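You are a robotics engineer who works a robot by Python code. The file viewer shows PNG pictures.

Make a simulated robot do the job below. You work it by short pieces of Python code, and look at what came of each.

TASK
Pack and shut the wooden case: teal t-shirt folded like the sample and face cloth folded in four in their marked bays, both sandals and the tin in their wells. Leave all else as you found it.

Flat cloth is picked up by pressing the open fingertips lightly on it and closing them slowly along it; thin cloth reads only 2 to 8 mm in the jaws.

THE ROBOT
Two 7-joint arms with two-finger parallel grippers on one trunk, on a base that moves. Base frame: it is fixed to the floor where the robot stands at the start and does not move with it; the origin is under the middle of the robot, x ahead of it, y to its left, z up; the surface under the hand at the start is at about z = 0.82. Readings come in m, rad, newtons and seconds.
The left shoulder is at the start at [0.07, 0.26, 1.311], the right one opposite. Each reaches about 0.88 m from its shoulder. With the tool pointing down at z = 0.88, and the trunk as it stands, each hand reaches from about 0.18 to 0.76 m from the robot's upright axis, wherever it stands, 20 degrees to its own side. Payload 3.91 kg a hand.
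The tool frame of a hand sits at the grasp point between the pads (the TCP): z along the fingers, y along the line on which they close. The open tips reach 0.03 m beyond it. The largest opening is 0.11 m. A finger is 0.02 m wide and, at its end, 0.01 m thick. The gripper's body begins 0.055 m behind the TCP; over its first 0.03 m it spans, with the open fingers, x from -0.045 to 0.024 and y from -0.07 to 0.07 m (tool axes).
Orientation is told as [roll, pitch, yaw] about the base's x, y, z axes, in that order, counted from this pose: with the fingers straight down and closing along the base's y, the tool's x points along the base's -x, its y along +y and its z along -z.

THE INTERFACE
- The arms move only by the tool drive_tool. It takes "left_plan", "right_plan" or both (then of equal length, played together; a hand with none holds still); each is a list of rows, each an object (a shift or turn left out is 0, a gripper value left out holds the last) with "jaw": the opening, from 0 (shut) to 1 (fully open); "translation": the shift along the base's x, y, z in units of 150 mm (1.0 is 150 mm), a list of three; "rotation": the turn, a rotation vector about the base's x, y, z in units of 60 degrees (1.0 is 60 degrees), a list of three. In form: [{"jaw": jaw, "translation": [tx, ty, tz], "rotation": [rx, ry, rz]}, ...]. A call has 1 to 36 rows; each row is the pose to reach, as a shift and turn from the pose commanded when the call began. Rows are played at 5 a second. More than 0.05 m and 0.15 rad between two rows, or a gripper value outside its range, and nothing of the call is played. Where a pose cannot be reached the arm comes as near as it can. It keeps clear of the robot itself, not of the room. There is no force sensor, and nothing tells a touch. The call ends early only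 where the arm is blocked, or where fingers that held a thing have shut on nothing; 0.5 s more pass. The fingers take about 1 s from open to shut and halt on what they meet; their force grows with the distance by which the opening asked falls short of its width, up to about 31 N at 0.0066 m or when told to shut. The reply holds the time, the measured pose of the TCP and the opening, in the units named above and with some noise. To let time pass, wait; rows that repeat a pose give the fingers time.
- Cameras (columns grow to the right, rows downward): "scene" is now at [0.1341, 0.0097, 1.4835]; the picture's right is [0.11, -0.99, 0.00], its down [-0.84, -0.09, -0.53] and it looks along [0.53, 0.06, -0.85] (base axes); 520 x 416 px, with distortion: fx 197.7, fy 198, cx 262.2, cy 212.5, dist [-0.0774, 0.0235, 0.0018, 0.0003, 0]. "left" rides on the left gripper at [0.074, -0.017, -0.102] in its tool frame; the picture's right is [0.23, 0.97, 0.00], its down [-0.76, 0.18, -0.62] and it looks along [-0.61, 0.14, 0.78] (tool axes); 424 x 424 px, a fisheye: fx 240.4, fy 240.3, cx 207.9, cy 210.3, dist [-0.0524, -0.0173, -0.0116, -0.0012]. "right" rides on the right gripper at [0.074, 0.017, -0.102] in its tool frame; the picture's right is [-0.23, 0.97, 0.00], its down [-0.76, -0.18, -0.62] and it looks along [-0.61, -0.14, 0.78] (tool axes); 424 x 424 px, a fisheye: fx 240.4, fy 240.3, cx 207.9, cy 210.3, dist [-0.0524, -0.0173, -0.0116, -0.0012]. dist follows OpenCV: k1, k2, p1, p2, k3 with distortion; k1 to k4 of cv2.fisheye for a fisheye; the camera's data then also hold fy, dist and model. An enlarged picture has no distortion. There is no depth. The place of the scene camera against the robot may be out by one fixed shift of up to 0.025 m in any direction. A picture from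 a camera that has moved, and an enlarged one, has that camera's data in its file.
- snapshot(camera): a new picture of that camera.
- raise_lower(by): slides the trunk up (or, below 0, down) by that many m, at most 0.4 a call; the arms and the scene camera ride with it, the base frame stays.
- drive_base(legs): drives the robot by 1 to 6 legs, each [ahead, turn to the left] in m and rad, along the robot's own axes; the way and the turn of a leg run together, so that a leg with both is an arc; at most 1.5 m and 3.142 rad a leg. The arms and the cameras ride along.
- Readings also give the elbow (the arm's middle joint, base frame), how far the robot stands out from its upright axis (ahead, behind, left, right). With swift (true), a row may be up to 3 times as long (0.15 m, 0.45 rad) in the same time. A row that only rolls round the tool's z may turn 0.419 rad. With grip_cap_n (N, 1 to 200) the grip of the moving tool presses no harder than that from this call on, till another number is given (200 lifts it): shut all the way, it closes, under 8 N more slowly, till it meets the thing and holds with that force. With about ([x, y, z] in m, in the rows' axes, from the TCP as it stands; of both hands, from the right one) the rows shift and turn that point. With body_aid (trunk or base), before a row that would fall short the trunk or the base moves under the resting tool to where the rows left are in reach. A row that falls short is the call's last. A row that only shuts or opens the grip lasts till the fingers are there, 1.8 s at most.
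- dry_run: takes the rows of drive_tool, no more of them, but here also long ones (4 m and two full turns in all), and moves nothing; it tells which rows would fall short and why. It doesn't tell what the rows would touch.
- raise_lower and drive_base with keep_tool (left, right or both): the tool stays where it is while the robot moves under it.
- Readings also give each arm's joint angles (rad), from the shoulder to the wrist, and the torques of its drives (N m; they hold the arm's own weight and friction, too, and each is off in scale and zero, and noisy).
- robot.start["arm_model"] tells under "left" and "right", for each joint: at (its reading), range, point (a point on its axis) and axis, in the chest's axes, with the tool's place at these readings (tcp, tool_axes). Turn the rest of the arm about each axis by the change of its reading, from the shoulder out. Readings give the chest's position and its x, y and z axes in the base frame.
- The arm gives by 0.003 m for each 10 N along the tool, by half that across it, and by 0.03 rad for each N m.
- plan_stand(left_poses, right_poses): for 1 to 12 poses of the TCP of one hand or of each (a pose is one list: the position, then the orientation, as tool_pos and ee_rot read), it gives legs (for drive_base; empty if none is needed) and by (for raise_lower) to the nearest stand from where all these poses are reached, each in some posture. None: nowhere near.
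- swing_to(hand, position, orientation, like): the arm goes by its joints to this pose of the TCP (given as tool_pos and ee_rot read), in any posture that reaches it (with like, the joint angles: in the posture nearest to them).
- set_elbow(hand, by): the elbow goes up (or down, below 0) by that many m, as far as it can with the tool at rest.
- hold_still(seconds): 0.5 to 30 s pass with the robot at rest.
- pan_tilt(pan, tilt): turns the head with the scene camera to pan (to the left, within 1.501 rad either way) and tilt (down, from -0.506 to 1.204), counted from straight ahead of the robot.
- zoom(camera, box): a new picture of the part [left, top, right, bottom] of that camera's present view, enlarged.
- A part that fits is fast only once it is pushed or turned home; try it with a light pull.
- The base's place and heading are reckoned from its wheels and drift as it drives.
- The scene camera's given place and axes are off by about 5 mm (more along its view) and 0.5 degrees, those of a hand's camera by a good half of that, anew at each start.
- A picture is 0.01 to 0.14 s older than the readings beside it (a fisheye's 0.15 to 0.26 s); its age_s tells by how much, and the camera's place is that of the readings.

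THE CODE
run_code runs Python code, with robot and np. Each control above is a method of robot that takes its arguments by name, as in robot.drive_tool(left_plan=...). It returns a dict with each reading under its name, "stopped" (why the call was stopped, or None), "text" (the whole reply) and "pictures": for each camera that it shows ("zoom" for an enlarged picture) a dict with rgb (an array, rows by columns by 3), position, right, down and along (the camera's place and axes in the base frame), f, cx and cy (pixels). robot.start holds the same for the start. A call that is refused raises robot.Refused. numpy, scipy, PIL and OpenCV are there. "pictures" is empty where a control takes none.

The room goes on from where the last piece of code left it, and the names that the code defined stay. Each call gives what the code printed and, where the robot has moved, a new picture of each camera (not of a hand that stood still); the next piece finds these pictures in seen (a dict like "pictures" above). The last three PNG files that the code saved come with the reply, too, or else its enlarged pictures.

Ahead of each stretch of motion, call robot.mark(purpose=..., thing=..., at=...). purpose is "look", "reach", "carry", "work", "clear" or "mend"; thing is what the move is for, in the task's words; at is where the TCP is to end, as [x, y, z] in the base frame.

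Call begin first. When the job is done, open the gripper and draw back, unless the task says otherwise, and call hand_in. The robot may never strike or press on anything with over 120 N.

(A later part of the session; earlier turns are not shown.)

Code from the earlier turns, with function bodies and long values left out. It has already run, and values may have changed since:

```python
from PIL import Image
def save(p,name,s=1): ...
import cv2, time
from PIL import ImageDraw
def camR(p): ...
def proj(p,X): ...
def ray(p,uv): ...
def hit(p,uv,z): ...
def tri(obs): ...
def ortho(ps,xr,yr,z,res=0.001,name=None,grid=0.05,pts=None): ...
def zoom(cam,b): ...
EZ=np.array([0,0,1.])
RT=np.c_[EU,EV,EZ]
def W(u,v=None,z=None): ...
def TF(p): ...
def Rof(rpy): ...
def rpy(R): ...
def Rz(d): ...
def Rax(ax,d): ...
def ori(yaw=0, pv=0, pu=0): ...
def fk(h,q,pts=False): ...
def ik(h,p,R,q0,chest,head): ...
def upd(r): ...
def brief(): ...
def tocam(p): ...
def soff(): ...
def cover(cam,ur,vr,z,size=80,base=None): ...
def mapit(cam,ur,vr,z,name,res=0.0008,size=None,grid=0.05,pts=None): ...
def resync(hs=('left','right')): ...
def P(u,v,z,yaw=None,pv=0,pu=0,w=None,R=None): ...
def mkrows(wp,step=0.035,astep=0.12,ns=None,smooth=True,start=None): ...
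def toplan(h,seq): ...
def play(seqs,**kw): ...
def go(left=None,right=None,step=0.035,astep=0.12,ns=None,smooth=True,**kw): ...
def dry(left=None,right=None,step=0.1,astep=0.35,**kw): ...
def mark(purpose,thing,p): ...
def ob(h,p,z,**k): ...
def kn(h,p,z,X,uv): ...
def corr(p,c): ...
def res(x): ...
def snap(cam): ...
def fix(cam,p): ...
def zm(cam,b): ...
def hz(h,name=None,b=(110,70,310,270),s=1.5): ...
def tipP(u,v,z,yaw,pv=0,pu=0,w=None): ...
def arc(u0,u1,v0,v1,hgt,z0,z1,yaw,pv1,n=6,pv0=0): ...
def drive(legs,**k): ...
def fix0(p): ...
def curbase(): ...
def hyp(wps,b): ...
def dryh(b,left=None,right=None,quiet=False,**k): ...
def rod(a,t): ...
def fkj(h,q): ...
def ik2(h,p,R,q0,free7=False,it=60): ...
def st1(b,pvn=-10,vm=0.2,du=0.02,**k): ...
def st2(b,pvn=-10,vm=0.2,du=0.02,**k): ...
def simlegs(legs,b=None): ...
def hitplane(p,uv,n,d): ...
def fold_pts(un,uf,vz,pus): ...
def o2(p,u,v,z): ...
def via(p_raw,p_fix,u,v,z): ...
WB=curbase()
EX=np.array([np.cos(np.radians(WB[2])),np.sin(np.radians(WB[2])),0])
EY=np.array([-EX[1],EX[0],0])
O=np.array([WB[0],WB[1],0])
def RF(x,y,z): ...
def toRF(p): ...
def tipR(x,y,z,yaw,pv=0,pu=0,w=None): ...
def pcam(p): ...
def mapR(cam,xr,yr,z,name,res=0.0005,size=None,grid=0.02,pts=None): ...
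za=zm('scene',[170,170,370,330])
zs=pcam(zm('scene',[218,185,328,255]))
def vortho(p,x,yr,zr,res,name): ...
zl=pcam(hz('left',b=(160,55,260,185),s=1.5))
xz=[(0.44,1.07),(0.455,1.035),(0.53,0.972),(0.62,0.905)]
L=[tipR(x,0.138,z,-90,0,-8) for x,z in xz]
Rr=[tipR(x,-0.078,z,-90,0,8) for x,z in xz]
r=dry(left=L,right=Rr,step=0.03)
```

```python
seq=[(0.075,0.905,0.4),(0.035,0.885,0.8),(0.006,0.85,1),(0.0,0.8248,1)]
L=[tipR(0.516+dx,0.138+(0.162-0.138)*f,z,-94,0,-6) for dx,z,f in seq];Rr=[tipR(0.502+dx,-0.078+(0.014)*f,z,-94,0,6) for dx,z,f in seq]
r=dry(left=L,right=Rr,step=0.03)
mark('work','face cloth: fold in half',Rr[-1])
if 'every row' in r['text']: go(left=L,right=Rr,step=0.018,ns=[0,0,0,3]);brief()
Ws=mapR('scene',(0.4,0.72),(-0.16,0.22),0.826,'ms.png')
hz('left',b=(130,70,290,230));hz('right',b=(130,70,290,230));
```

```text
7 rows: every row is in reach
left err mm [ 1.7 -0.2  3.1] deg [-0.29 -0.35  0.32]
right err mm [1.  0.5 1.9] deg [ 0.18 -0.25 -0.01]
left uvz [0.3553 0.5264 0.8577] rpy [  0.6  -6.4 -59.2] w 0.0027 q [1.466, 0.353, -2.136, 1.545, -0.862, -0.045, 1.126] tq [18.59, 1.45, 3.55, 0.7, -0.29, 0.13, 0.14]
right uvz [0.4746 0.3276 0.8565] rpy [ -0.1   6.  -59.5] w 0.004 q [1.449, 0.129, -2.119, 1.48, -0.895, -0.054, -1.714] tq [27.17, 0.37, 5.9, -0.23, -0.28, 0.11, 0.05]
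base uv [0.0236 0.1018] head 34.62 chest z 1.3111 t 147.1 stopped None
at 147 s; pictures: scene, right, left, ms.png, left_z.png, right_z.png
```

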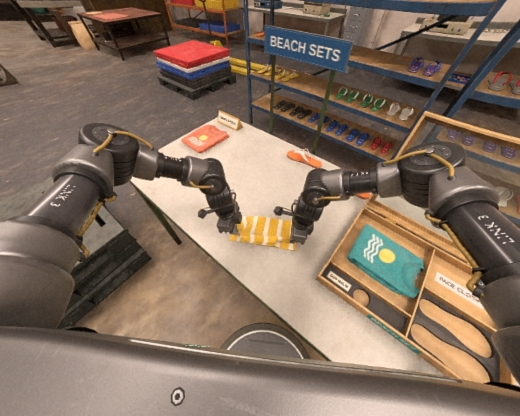

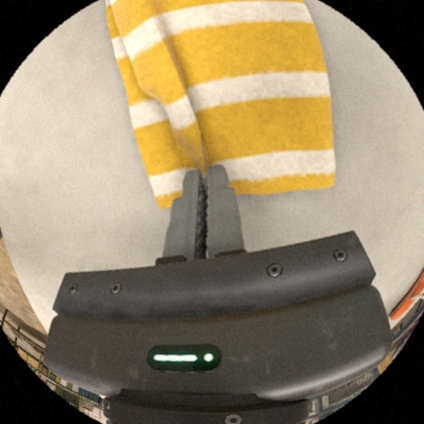

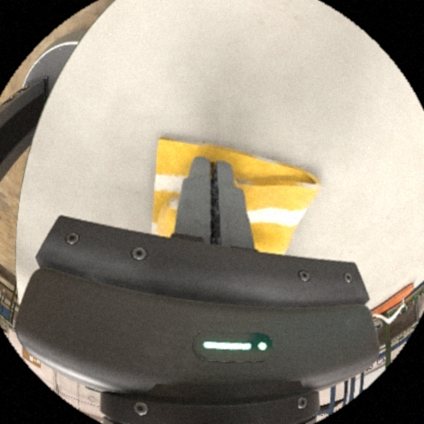

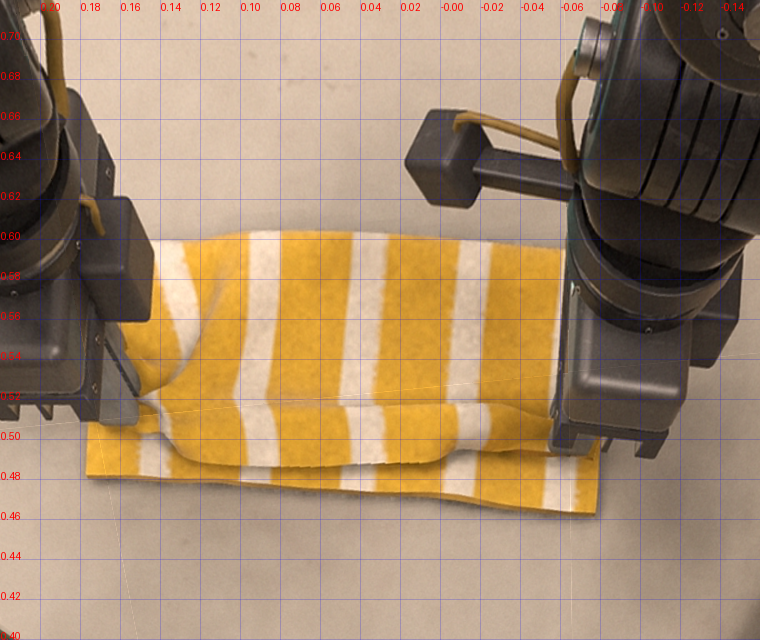

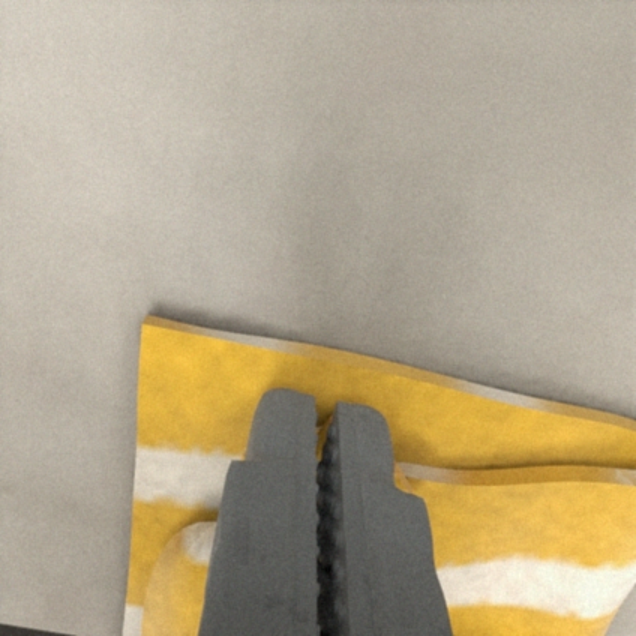

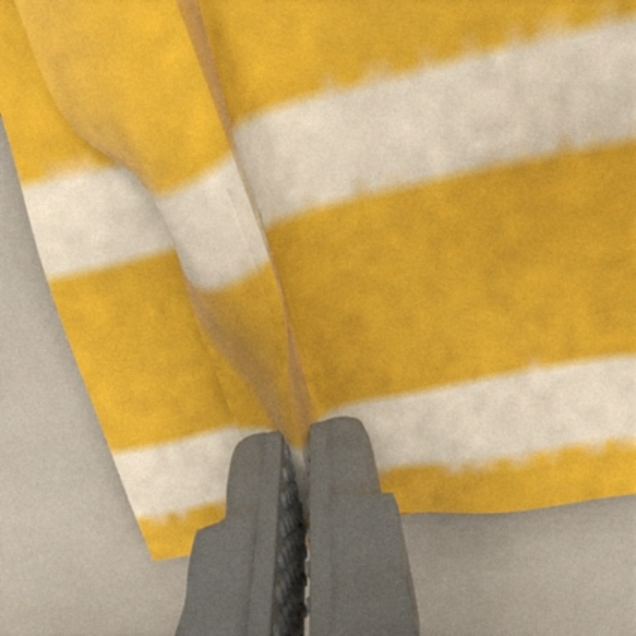

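```python
L=[tipR(0.515,0.165,0.833,-94,0,-6),tipR(0.513,0.174,0.832,-94,0,-6),tipR(0.513,0.174,0.8262,-94,0,-6),tipR(0.498,0.175,0.8262,-94,0,-6,w=0.032),tipR(0.498,0.175,0.8265,-94,0,-6),tipR(0.497,0.185,0.90,-94,0,-3)]
Rr=[tipR(0.502,-0.064,0.8248,-94,0,6)]*3+[tipR(0.487,-0.063,0.825,-94,0,6,w=0.034),tipR(0.487,-0.063,0.8253,-94,0,6),tipR(0.51,-0.07,0.90,-110,0,0)]
mark('clear','face cloth',Rr[-1])
go(left=L,right=Rr,ns=[1,2,2,6,1,3],smooth=False);brief()
Ws=mapR('scene',(0.4,0.72),(-0.16,0.22),0.826,'ms.png')
Wl=mapR('left',(0.4,0.72),(-0.16,0.22),0.826,'ml.png')
```

```text
left err mm [ 1.2  0.4 -0.4] deg [0.07 0.02 0.01]
right err mm [ 0.8 -0.1 -0.6] deg [0.14 0.15 0.01]
left uvz [0.3271 0.5338 0.9296] rpy [  0.2  -2.9 -59.5] w 0.0319 q [1.62, 0.421, -2.11, 1.772, -1.002, -0.044, 1.253] tq [21.45, -0.07, 6.69, 0.21, 0.21, 0.09, 0.02]
right uvz [0.4826 0.3292 0.9294] rpy [ -0.1   0.2 -75.5] w 0.0338 q [1.571, 0.11, -2.023, 1.548, -1.115, 0.01, -1.353] tq [30.79, 0.6, 9.03, -0.85, 0.08, -0.04, 0.08]
base uv [0.0236 0.1018] head 34.62 chest z 1.3115 t 151.2 stopped None
at 151 s; pictures: scene, right, left, ms.png, ml.png
```

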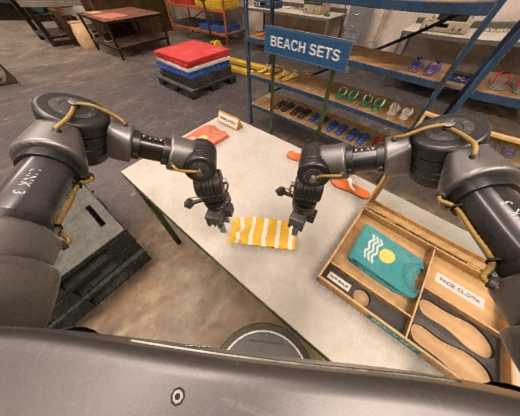

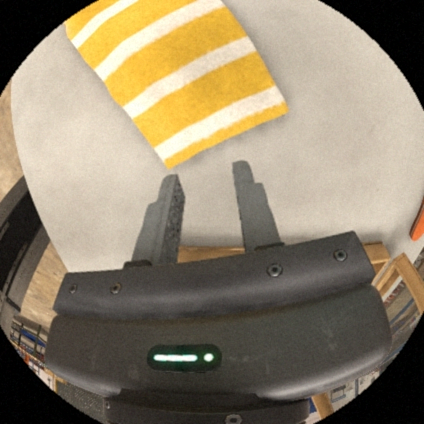

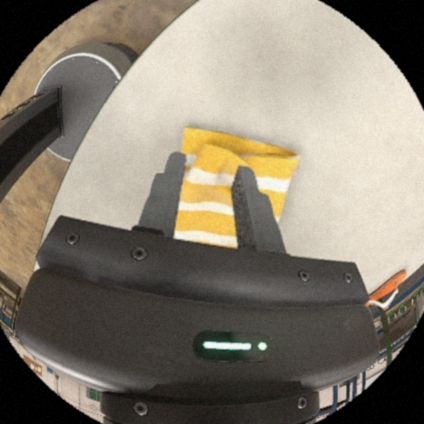

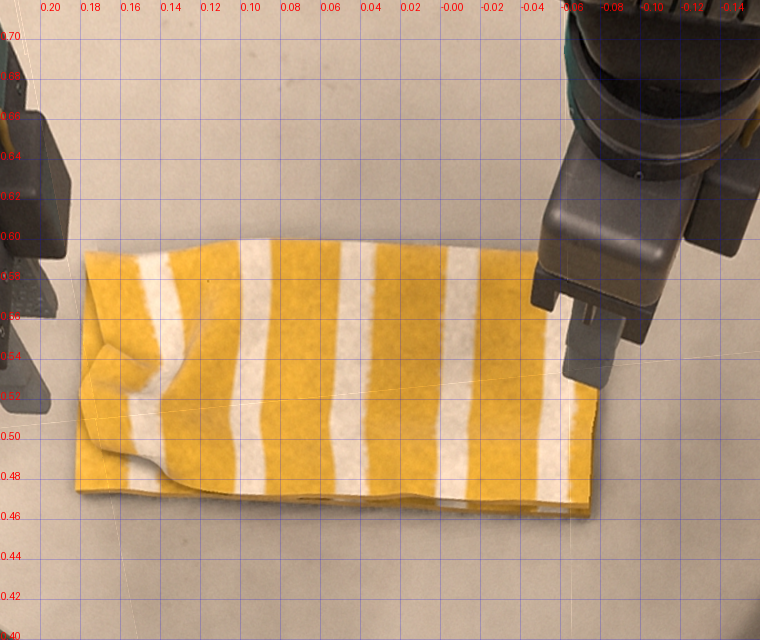

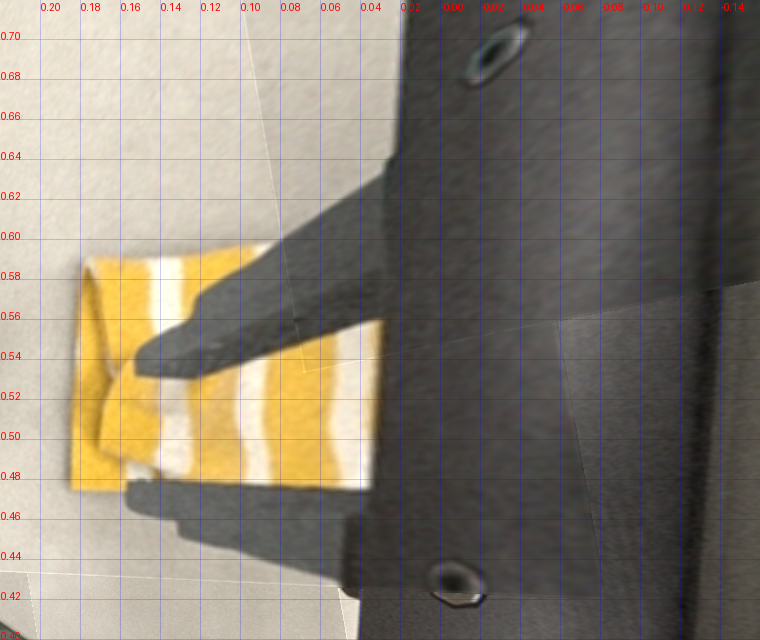

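```python
za=pcam(zm('scene',[222,208,268,248]));save(za,'s.png',1.8)
zb=pcam(hz('left',b=(170,110,305,215),s=2))
zc=pcam(hz('right',b=(60,0,170,90),s=2))
```

```text
at 151 s; pictures: s.png, left_z.png, right_z.png
```

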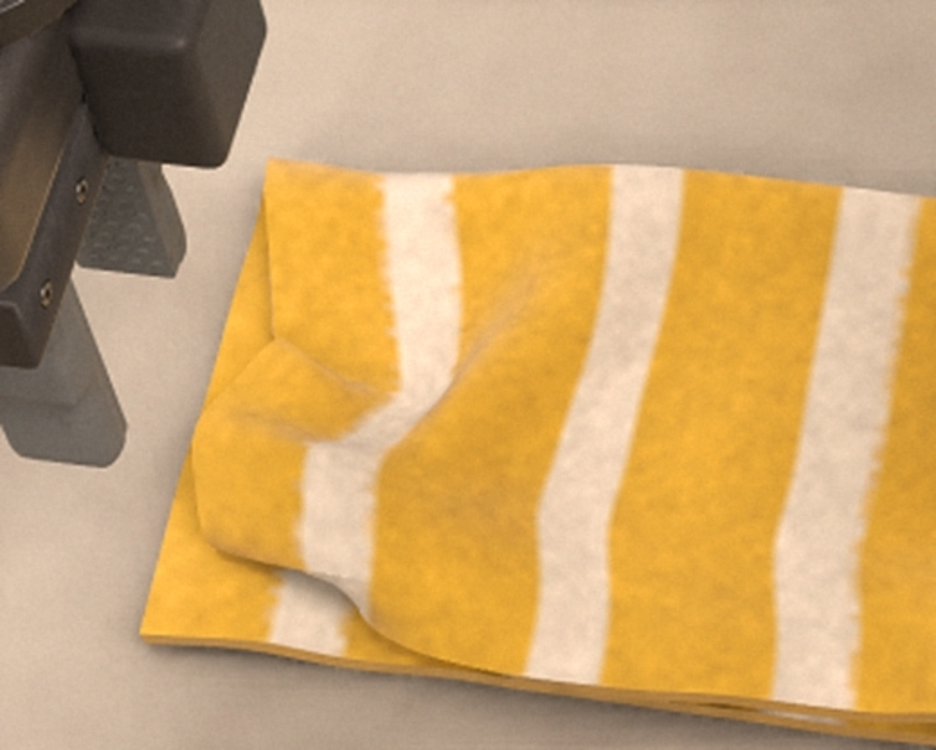

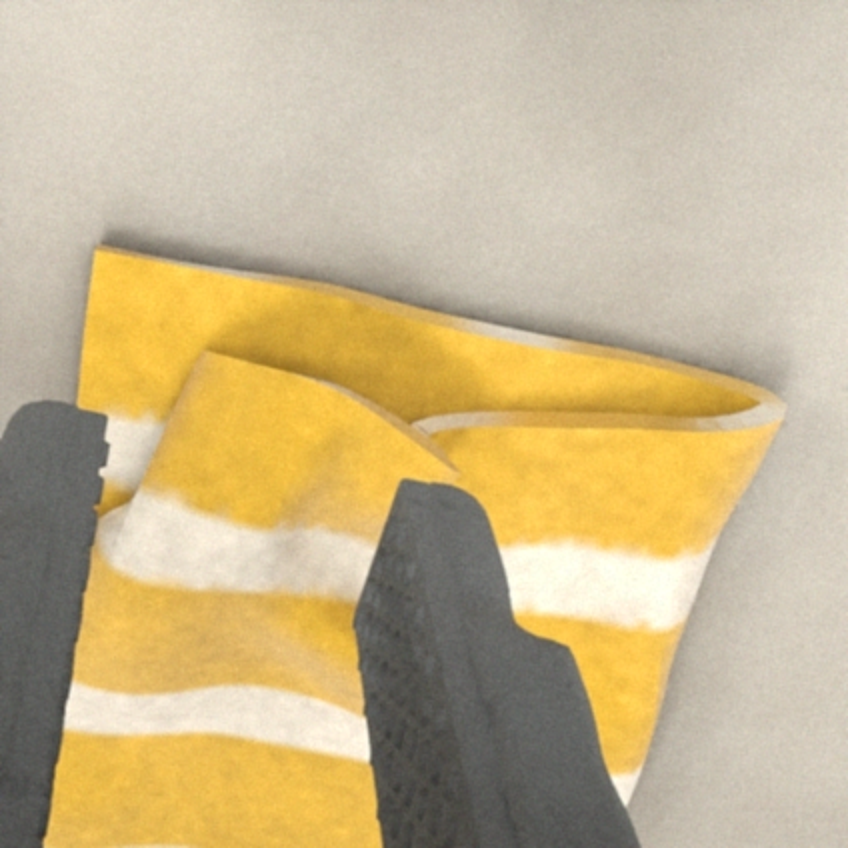

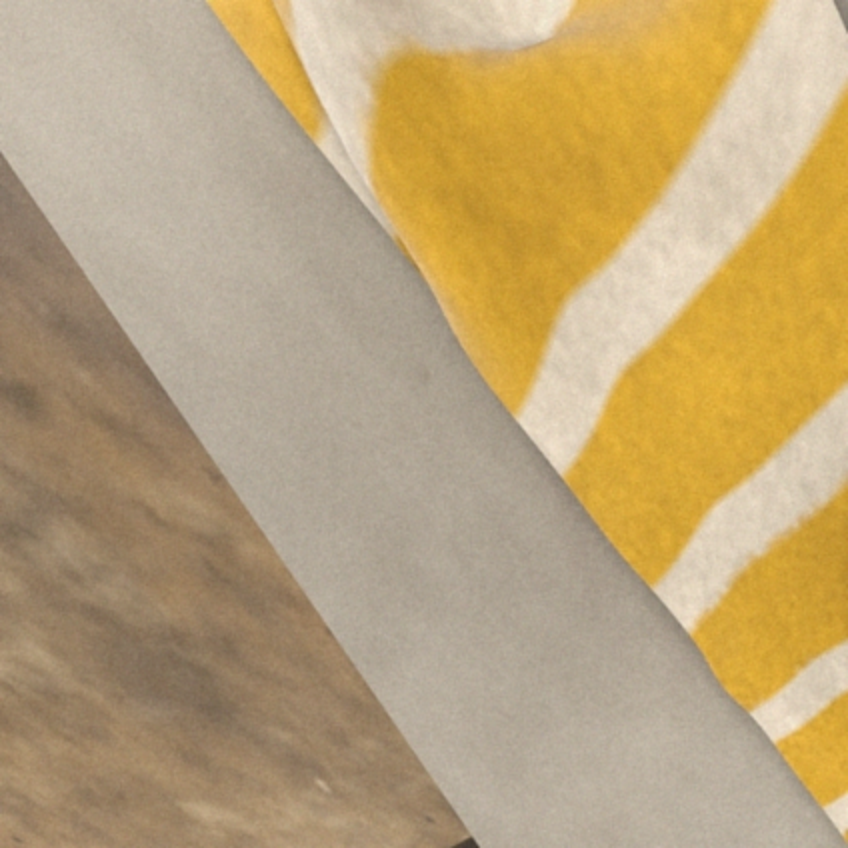

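```python
L=[tipR(0.545,0.165,0.875,-94,w=0.01),tipR(0.565,0.156,0.845,-94,w=0.004),tipR(0.562,0.157,0.8305,-94),tipR(0.52,0.164,0.829,-94),tipR(0.472,0.174,0.8285,-94),tipR(0.462,0.18,0.87,-94),tipR(0.44,0.26,0.95,-94,w=0.03)]
Rr=[tipR(0.515,-0.066,0.90,-135,w=0.04),tipR(0.52,-0.06,0.895,-150),tipR(0.524,-0.055,0.89,-165),tipR(0.527,-0.05,0.885,-182)]+[tipR(0.527,-0.05,0.885,-182)]*3
r=dry(left=L,right=Rr,step=0.03)
mark('work','face cloth: smooth the corner',L[4])
if 'every row' in r['text']: go(left=L,right=Rr,ns=[0,2,2,3,3,2,0],astep=0.14);brief()
Ws=mapR('scene',(0.4,0.72),(-0.16,0.22),0.826,'ms.png')
Wr=mapR('right',(0.4,0.72),(-0.16,0.22),0.826,'mr.png')
```

```text
15 rows: every row is in reach
left err mm [ 0.3  0.3 -0.6] deg [ 0.06 -0.1  -0.  ]
right err mm [ 0.4  0.  -0.6] deg [0.   0.   0.11]
left uvz [0.2375 0.562  0.9794] rpy [  0.1   0.  -59.5] w 0.0304 q [1.765, 0.628, -2.142, 2.098, -1.096, -0.086, 1.333] tq [19.2, -0.54, 6.36, 0.59, 0.07, -0.02, 0.03]
right uvz [0.4849 0.3554 0.9144] rpy [   0.     0.  -147.4] w 0.0399 q [1.435, 0.075, -1.827, 1.36, -1.281, -0.079, -0.248] tq [31.56, -1.43, 8.91, -0.35, 0.18, -0.04, 0.05]
base uv [0.0236 0.1018] head 34.62 chest z 1.3095 t 156.4 stopped None
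at 156 s; pictures: scene, right, left, ms.png, mr.png
```

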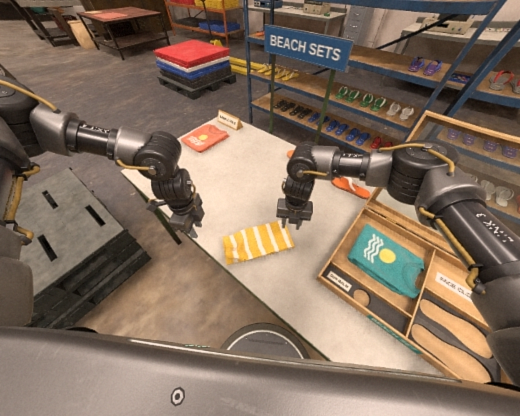

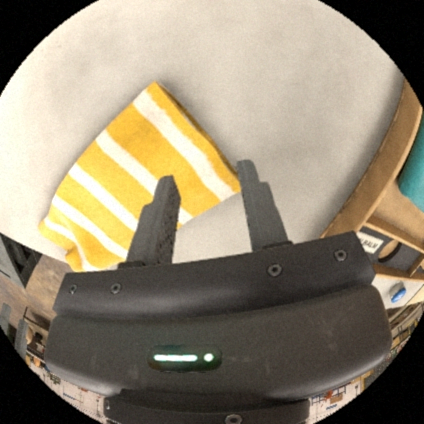

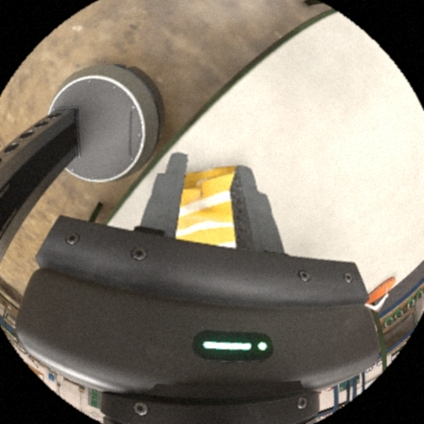

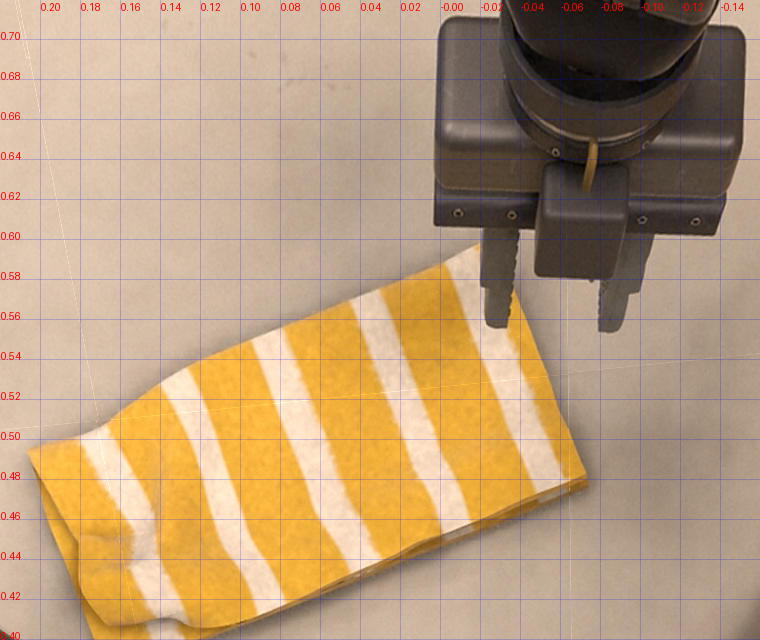

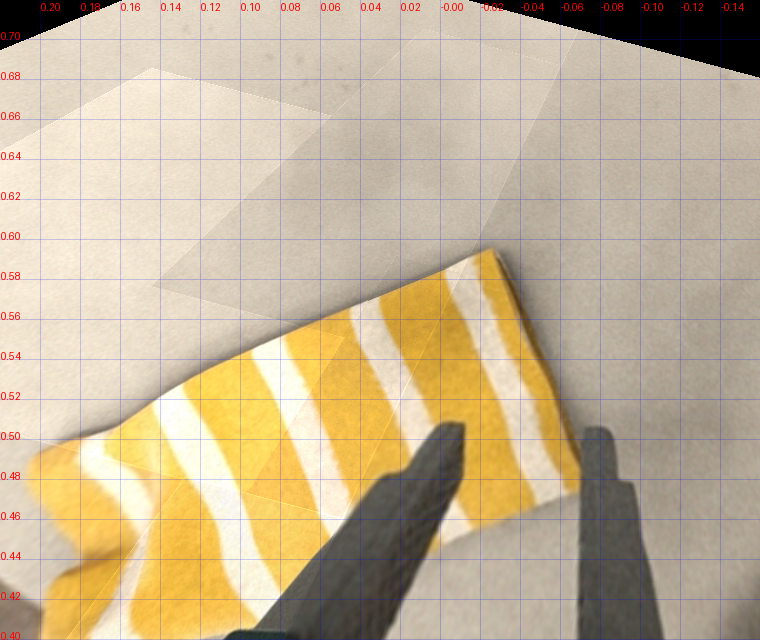

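```python
Ws=mapit('scene',(0.2,0.58),(0.28,0.64),0.826,'ms.png',0.0005,size=70,grid=0.02)
za=zm('scene',[212,228,262,270]);save(za,'s.png',1.8)
zb=hz('left',b=(165,145,265,245),s=2)
```

```text
at 156 s; pictures: ms.png, s.png, left_z.png
```

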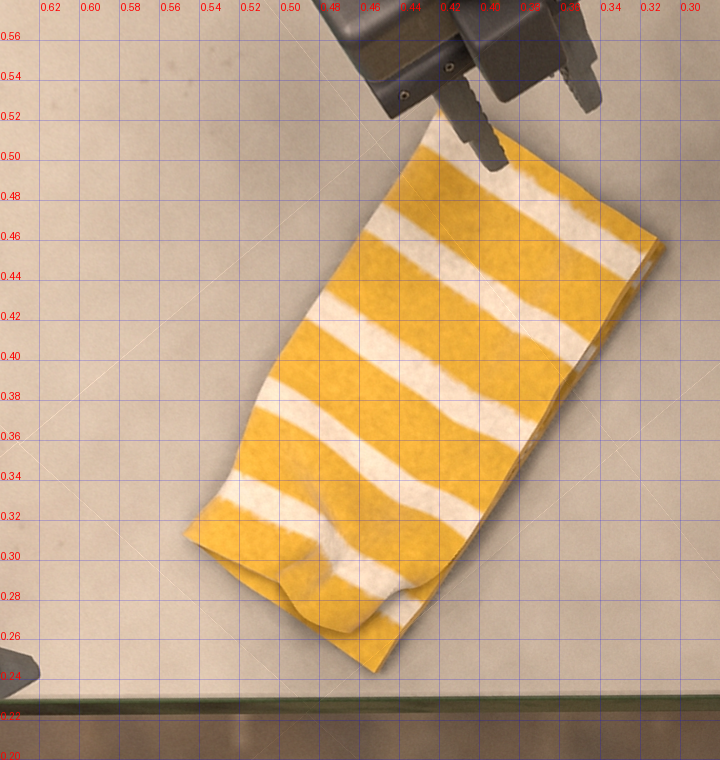

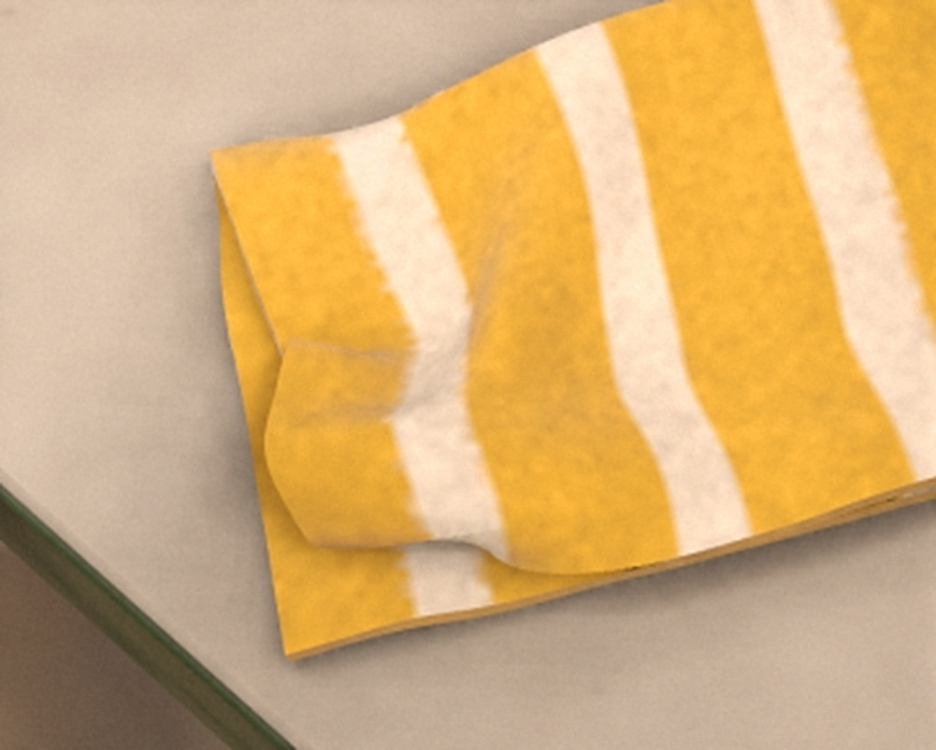

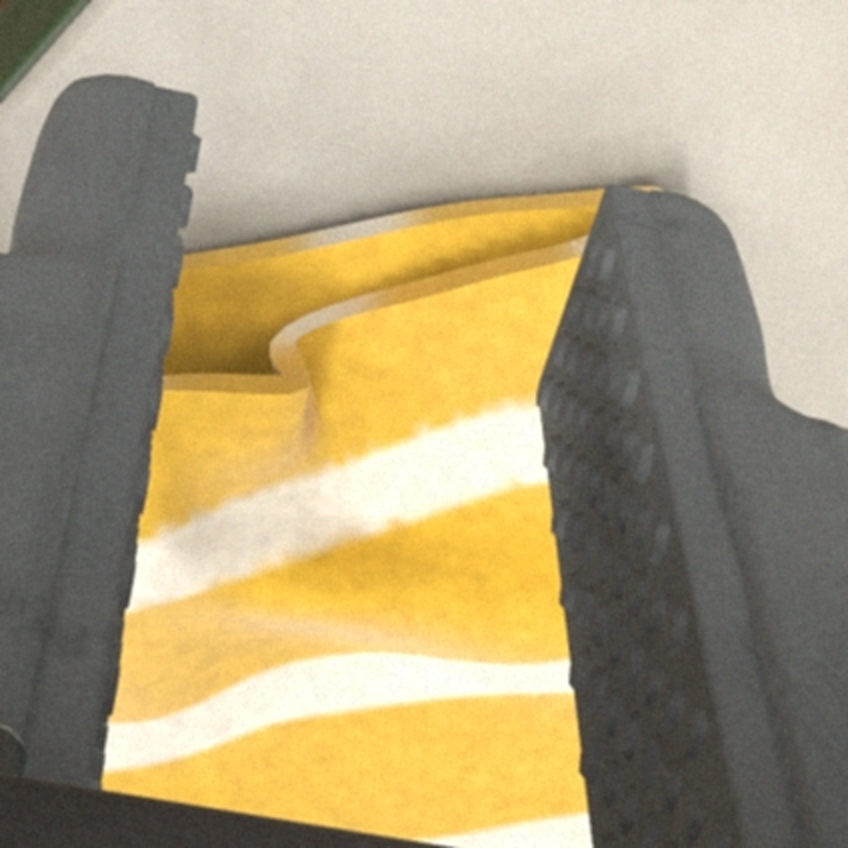

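```python
c0=np.array([0.312,0.548]);d_=np.array([-0.584,-0.812]);n_=np.array([0.812,-0.584])
def SN(s,n): return c0+s*d_+n*n_
yw=-41
L=[tipP(*SN(0.0625,0.021),0.865,yw,w=0.036),tipP(*SN(0.0625,0.021),0.824,yw)]
L2=[tipP(*SN(0.075,0.019),0.824,yw,w=0.061),tipP(*SN(0.075,0.019),0.824,yw),tipP(*SN(0.07,0.01),0.88,yw),tipP(0.29,0.59,0.94,-50,w=0.04)]
r=dry(left=L+L2,step=0.03)
mark('mend','face cloth: draw out the kinked corner',L[-1])
if 'every row' in r['text']:
    go(left=L,ns=[0,4]);brief();hz('left',name='l1.png',b=(140,90,300,250))
    go(left=L2,ns=[6,1,2,3],smooth=False)
Ws=mapit('scene',(0.2,0.58),(0.28,0.64),0.826,'ms.png',0.0005,size=70,grid=0.02)
zb=hz('left',b=(130,110,300,280),s=2)
```

```text
16 rows: every row is in reach
left err mm [0.3 0.3 3.2] deg [-0.24 -0.02 -0.01]
left uvz [0.2928 0.4853 0.8572] rpy [ -0.2  -0.2 -41. ] w 0.0365 q [1.452, 0.342, -2.136, 1.798, -0.997, -0.234, 1.672] tq [17.41, -0.15, 4.87, 0.9, 0.39, 0.06, 0.12]
right uvz [0.484  0.3549 0.9151] rpy [   0.     0.1 -147.4] w 0.0399 q [1.442, 0.072, -1.85, 1.36, -1.264, -0.068, -0.241] tq [30.88, -1.65, 8.61, -0.38, 0.27, -0.09, 0.05]
base uv [0.0236 0.1018] head 34.62 chest z 1.3113 t 158.3 stopped None
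left err mm [ 1.  -0.2 -0.1] deg [-0.16  0.01  0.17]
at 162 s; pictures: scene, left, l1.png, ms.png, left_z.png
```

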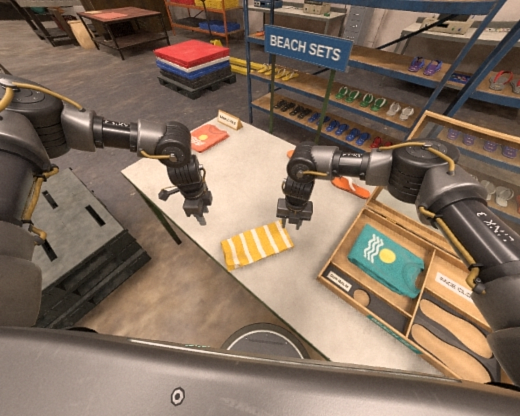

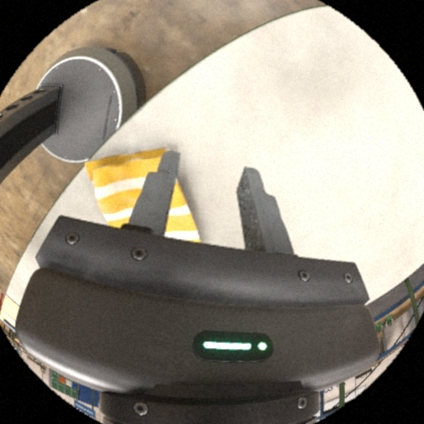

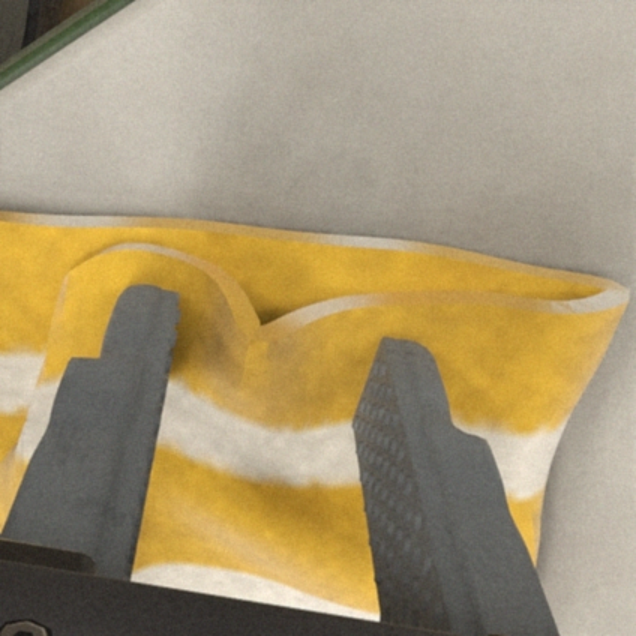

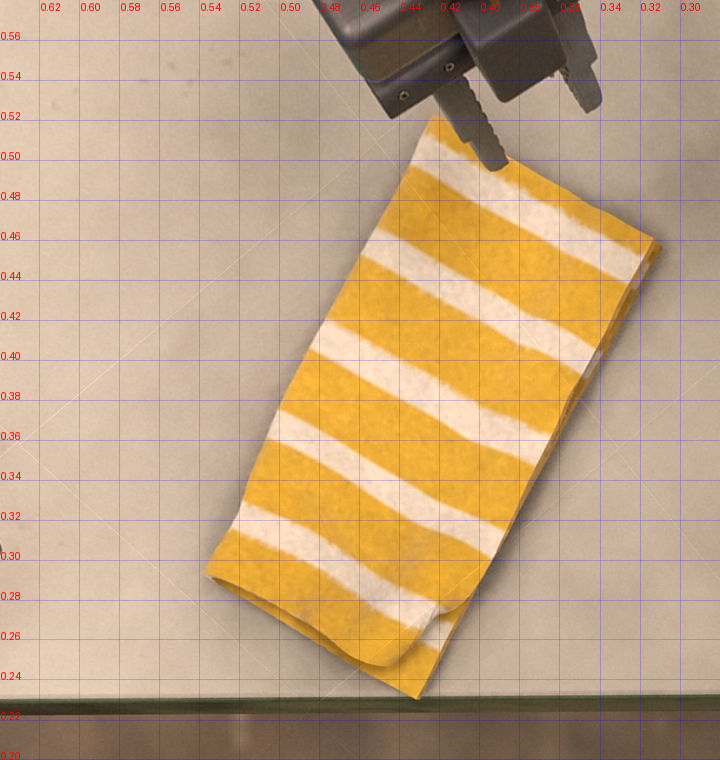

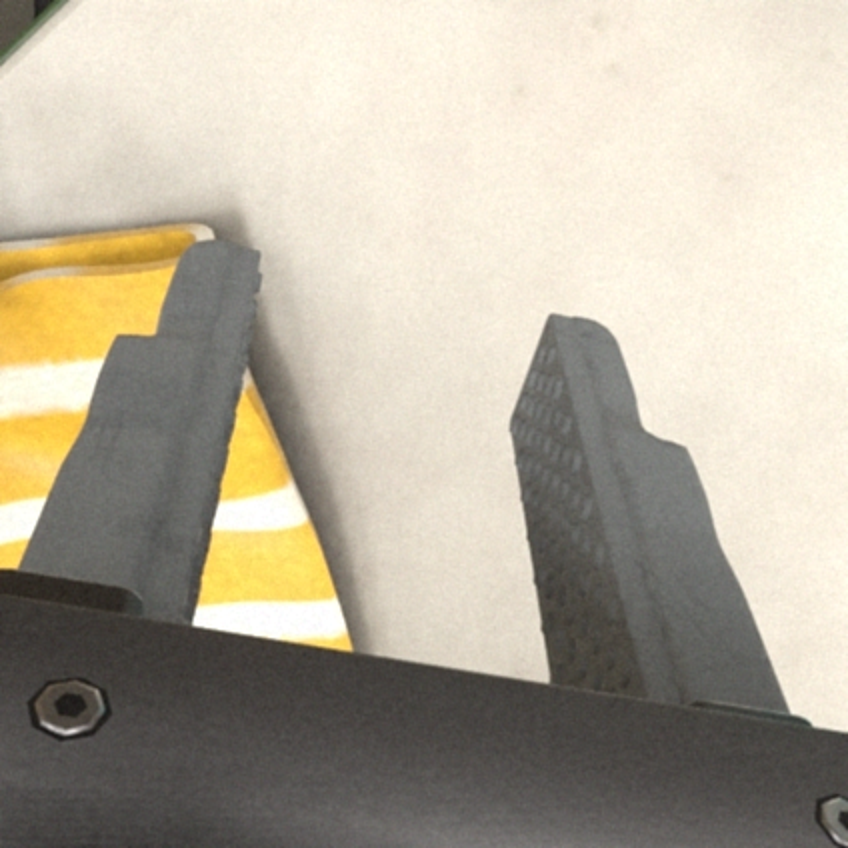

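```python
za=zm('scene',[212,240,254,276]);save(za,'s.png',1.8)
zb=hz('left',b=(80,135,165,220),s=2)
zc=hz('right',b=(30,200,120,290),s=2)
```

```text
at 162 s; pictures: s.png, left_z.png, right_z.png
```

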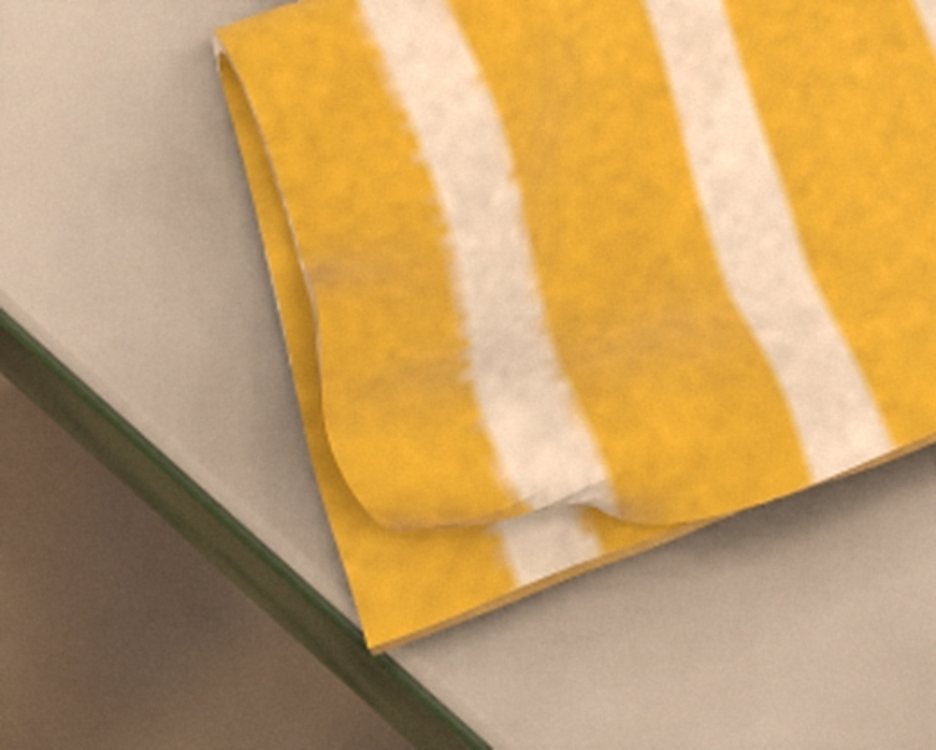

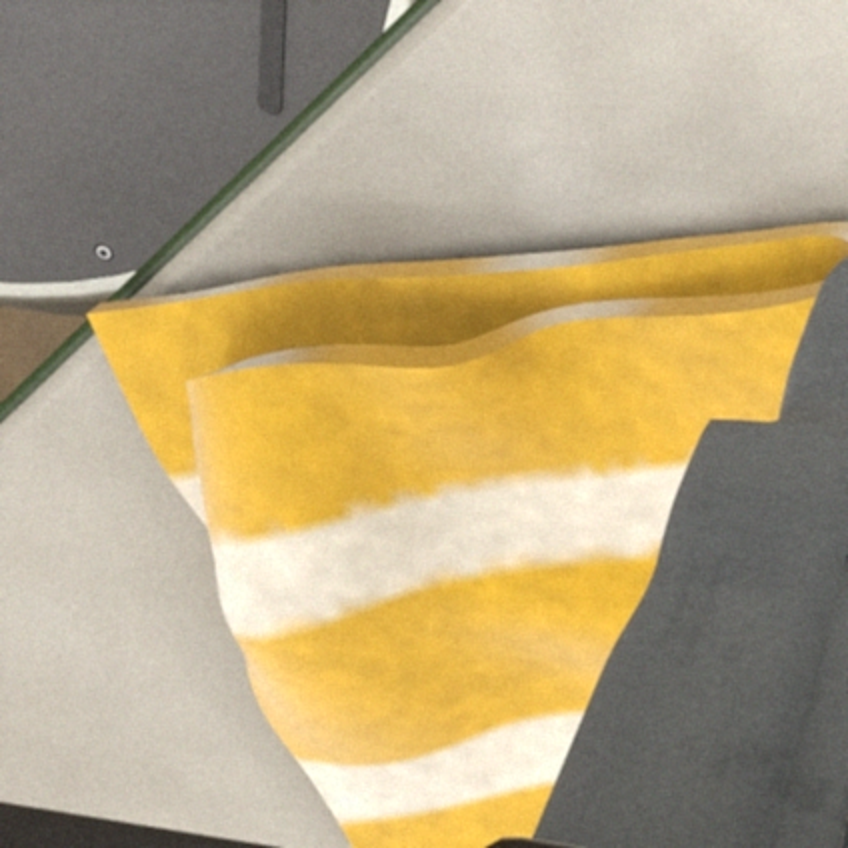

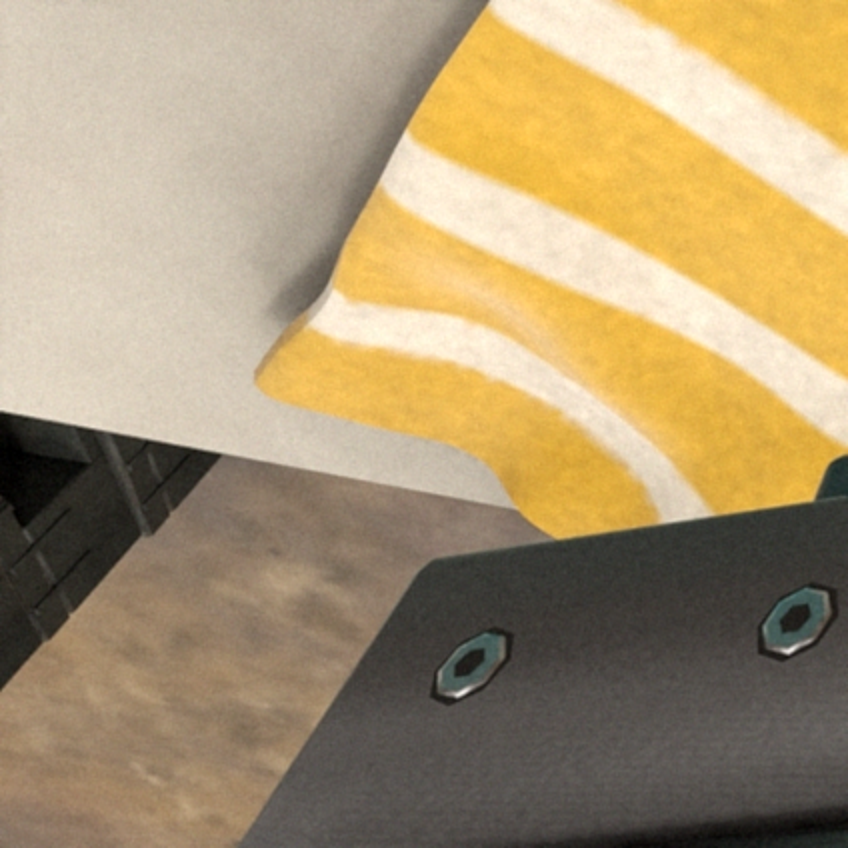

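```python
Wr=mapit('right',(0.36,0.58),(0.28,0.5),0.825,'mr.png',0.0003,size=130,grid=0.02,pts=[(0.522,0.423),(0.459,0.31)])
```

```text
at 162 s; pictures: mr.png
```

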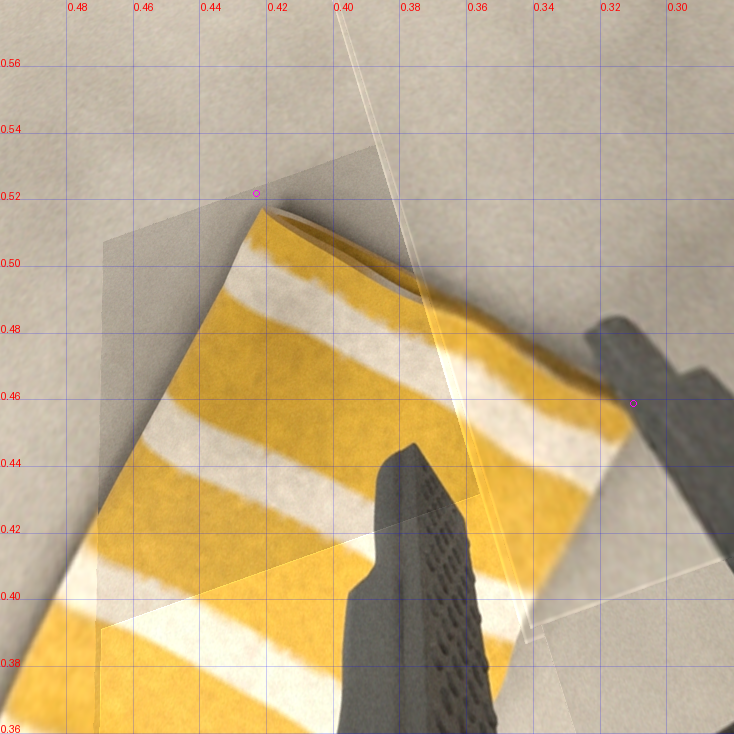

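```python
o_=np.array([0.873,-0.487]);m_=np.array([0.4865,0.365]);yw=-119.2
Rg=[tipP(*(m_-0.026*o_),0.845,yw,w=0.036),tipP(*(m_-0.026*o_),0.823,yw)]
mark('reach','face cloth end',Rg[-1])
go(right=Rg,ns=[4,3]);brief()
mark('work','face cloth: pinch the end',Rg[-1])
go(right=[tipP(*(m_-0.040*o_),0.8235,yw,w=0)]*2,ns=[8,1],smooth=False);brief()
hz('right',b=(110,50,310,250),s=2);
za=zm('scene',[240,195,310,255]);save(za,'s.png',1.8)
```

```text
right err mm [0.1 0.4 2.2] deg [ 0.19 -0.24 -0.07]
left uvz [0.2903 0.5894 0.97  ] rpy [  0.   -0.2 -49.8] w 0.0401 q [1.721, 0.562, -2.112, 1.843, -1.091, 0.005, 1.347] tq [21.37, -0.39, 6.51, 0.26, 0.05, 0.08, 0.07]
right uvz [0.4639 0.3781 0.8552] rpy [   0.1    0.3 -119.3] w 0.0355 q [1.377, -0.052, -1.993, 1.194, -1.117, -0.038, -0.75] tq [26.7, -1.44, 6.21, -0.68, 0.42, -0.09, 0.03]
base uv [0.0236 0.1018] head 34.62 chest z 1.3097 t 164.4 stopped None
right err mm [ 0.9 -0.2  2.1] deg [-0.06 -0.1   0.1 ]
left uvz [0.2907 0.5895 0.97  ] rpy [  0.   -0.1 -49.8] w 0.0401 q [1.721, 0.562, -2.112, 1.843, -1.093, 0.005, 1.347] tq [21.03, -0.33, 6.64, -0.16, 0.11, 0.09, 0.15]
right uvz [0.4525 0.3843 0.8556] rpy [   0.1    0.  -119.1] w 0.0042 q [1.374, -0.077, -1.988, 1.185, -1.129, -0.038, -0.737] tq [27.22, -2.22, 6.79, 0.15, 0.33, 0.17, 0.08]
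base uv [0.0236 0.1018] head 34.62 chest z 1.3096 t 166.7 stopped None
at 167 s; pictures: scene, right, right_z.png, s.png
```

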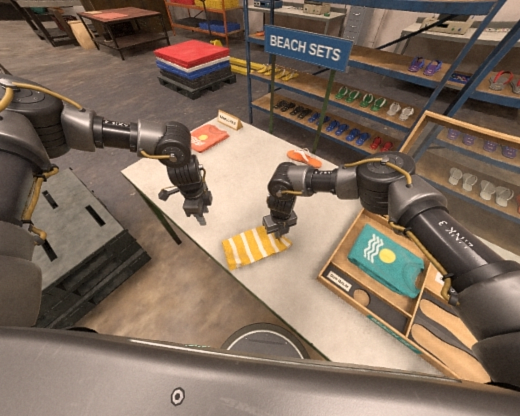

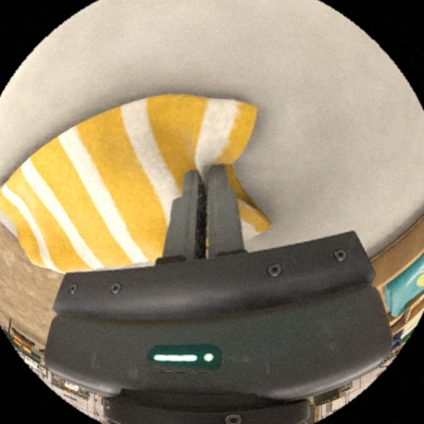

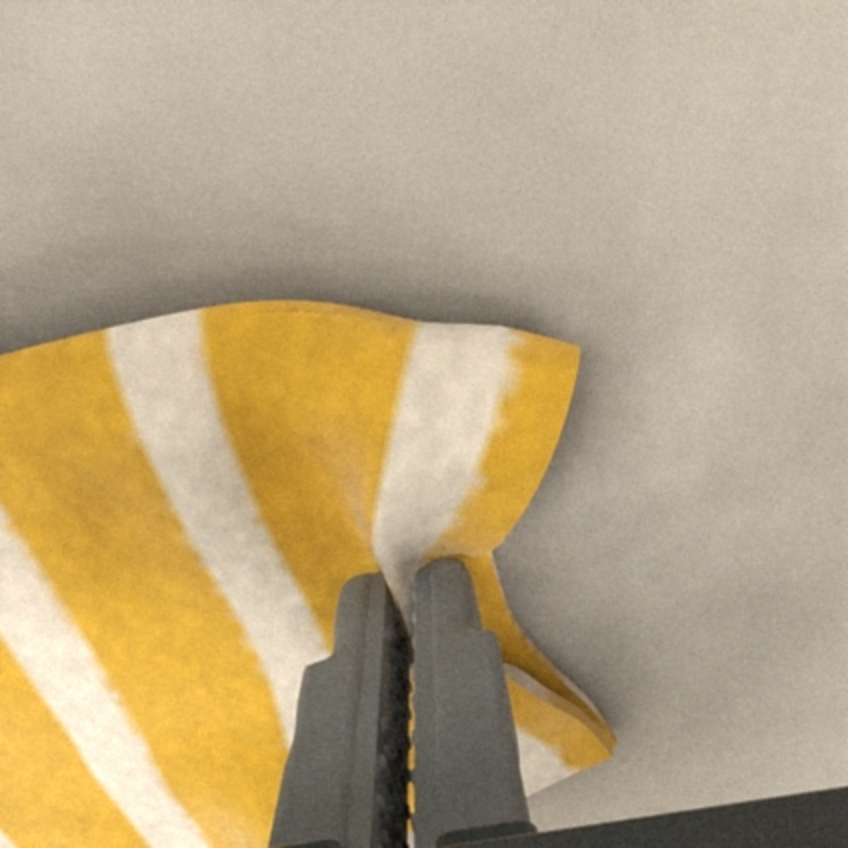

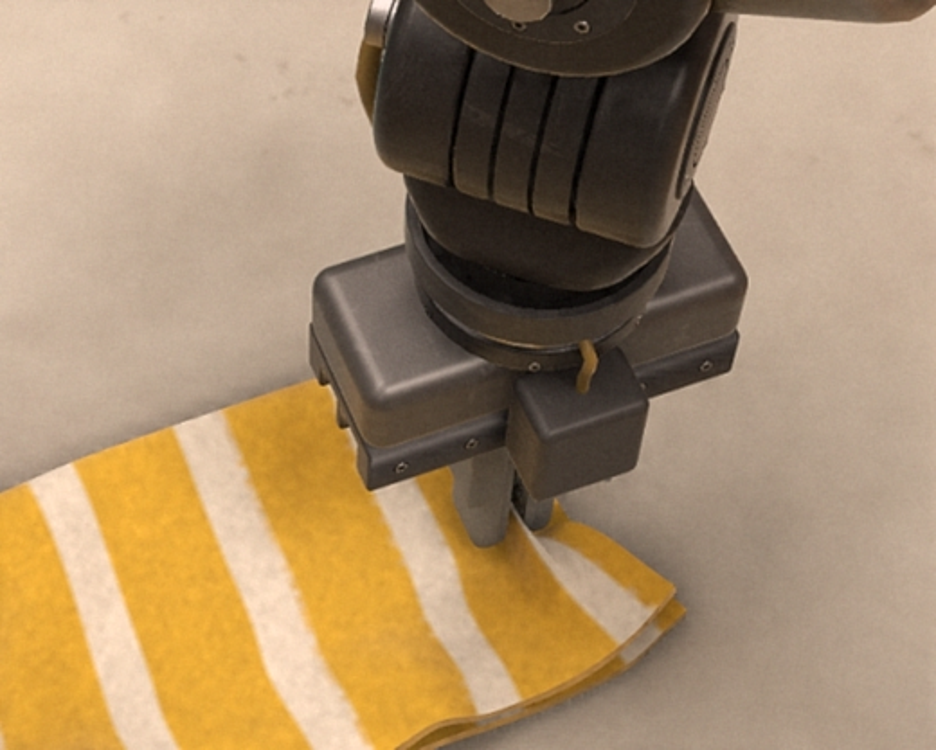

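```python
mark('carry','face cloth',[0.445,0.39,0.895])
go(right=[tipP(*(m_-0.048*o_),0.862,yw)],ns=[4]);brief()
hz('right',b=(110,50,310,250),s=2);
za=zm('scene',[240,195,310,255]);save(za,'s.png',1.8)
```

```text
right err mm [ 0.3 -0.4 -0.4] deg [-0.1   0.06  0.1 ]
left uvz [0.2908 0.59   0.9696] rpy [ -0.1  -0.2 -49.8] w 0.0401 q [1.721, 0.562, -2.112, 1.841, -1.091, 0.005, 1.347] tq [20.9, -0.51, 6.73, -0.01, 0.06, 0.04, 0.12]
right uvz [0.4449 0.3879 0.8916] rpy [   0.    -0.1 -119.1] w 0.004 q [1.433, -0.068, -1.939, 1.269, -1.19, -0.026, -0.674] tq [31.61, -2.3, 8.33, -0.78, 0.02, 0.03, 0.05]
base uv [0.0236 0.1018] head 34.62 chest z 1.3096 t 167.8 stopped None
at 168 s; pictures: scene, right, right_z.png, s.png
```

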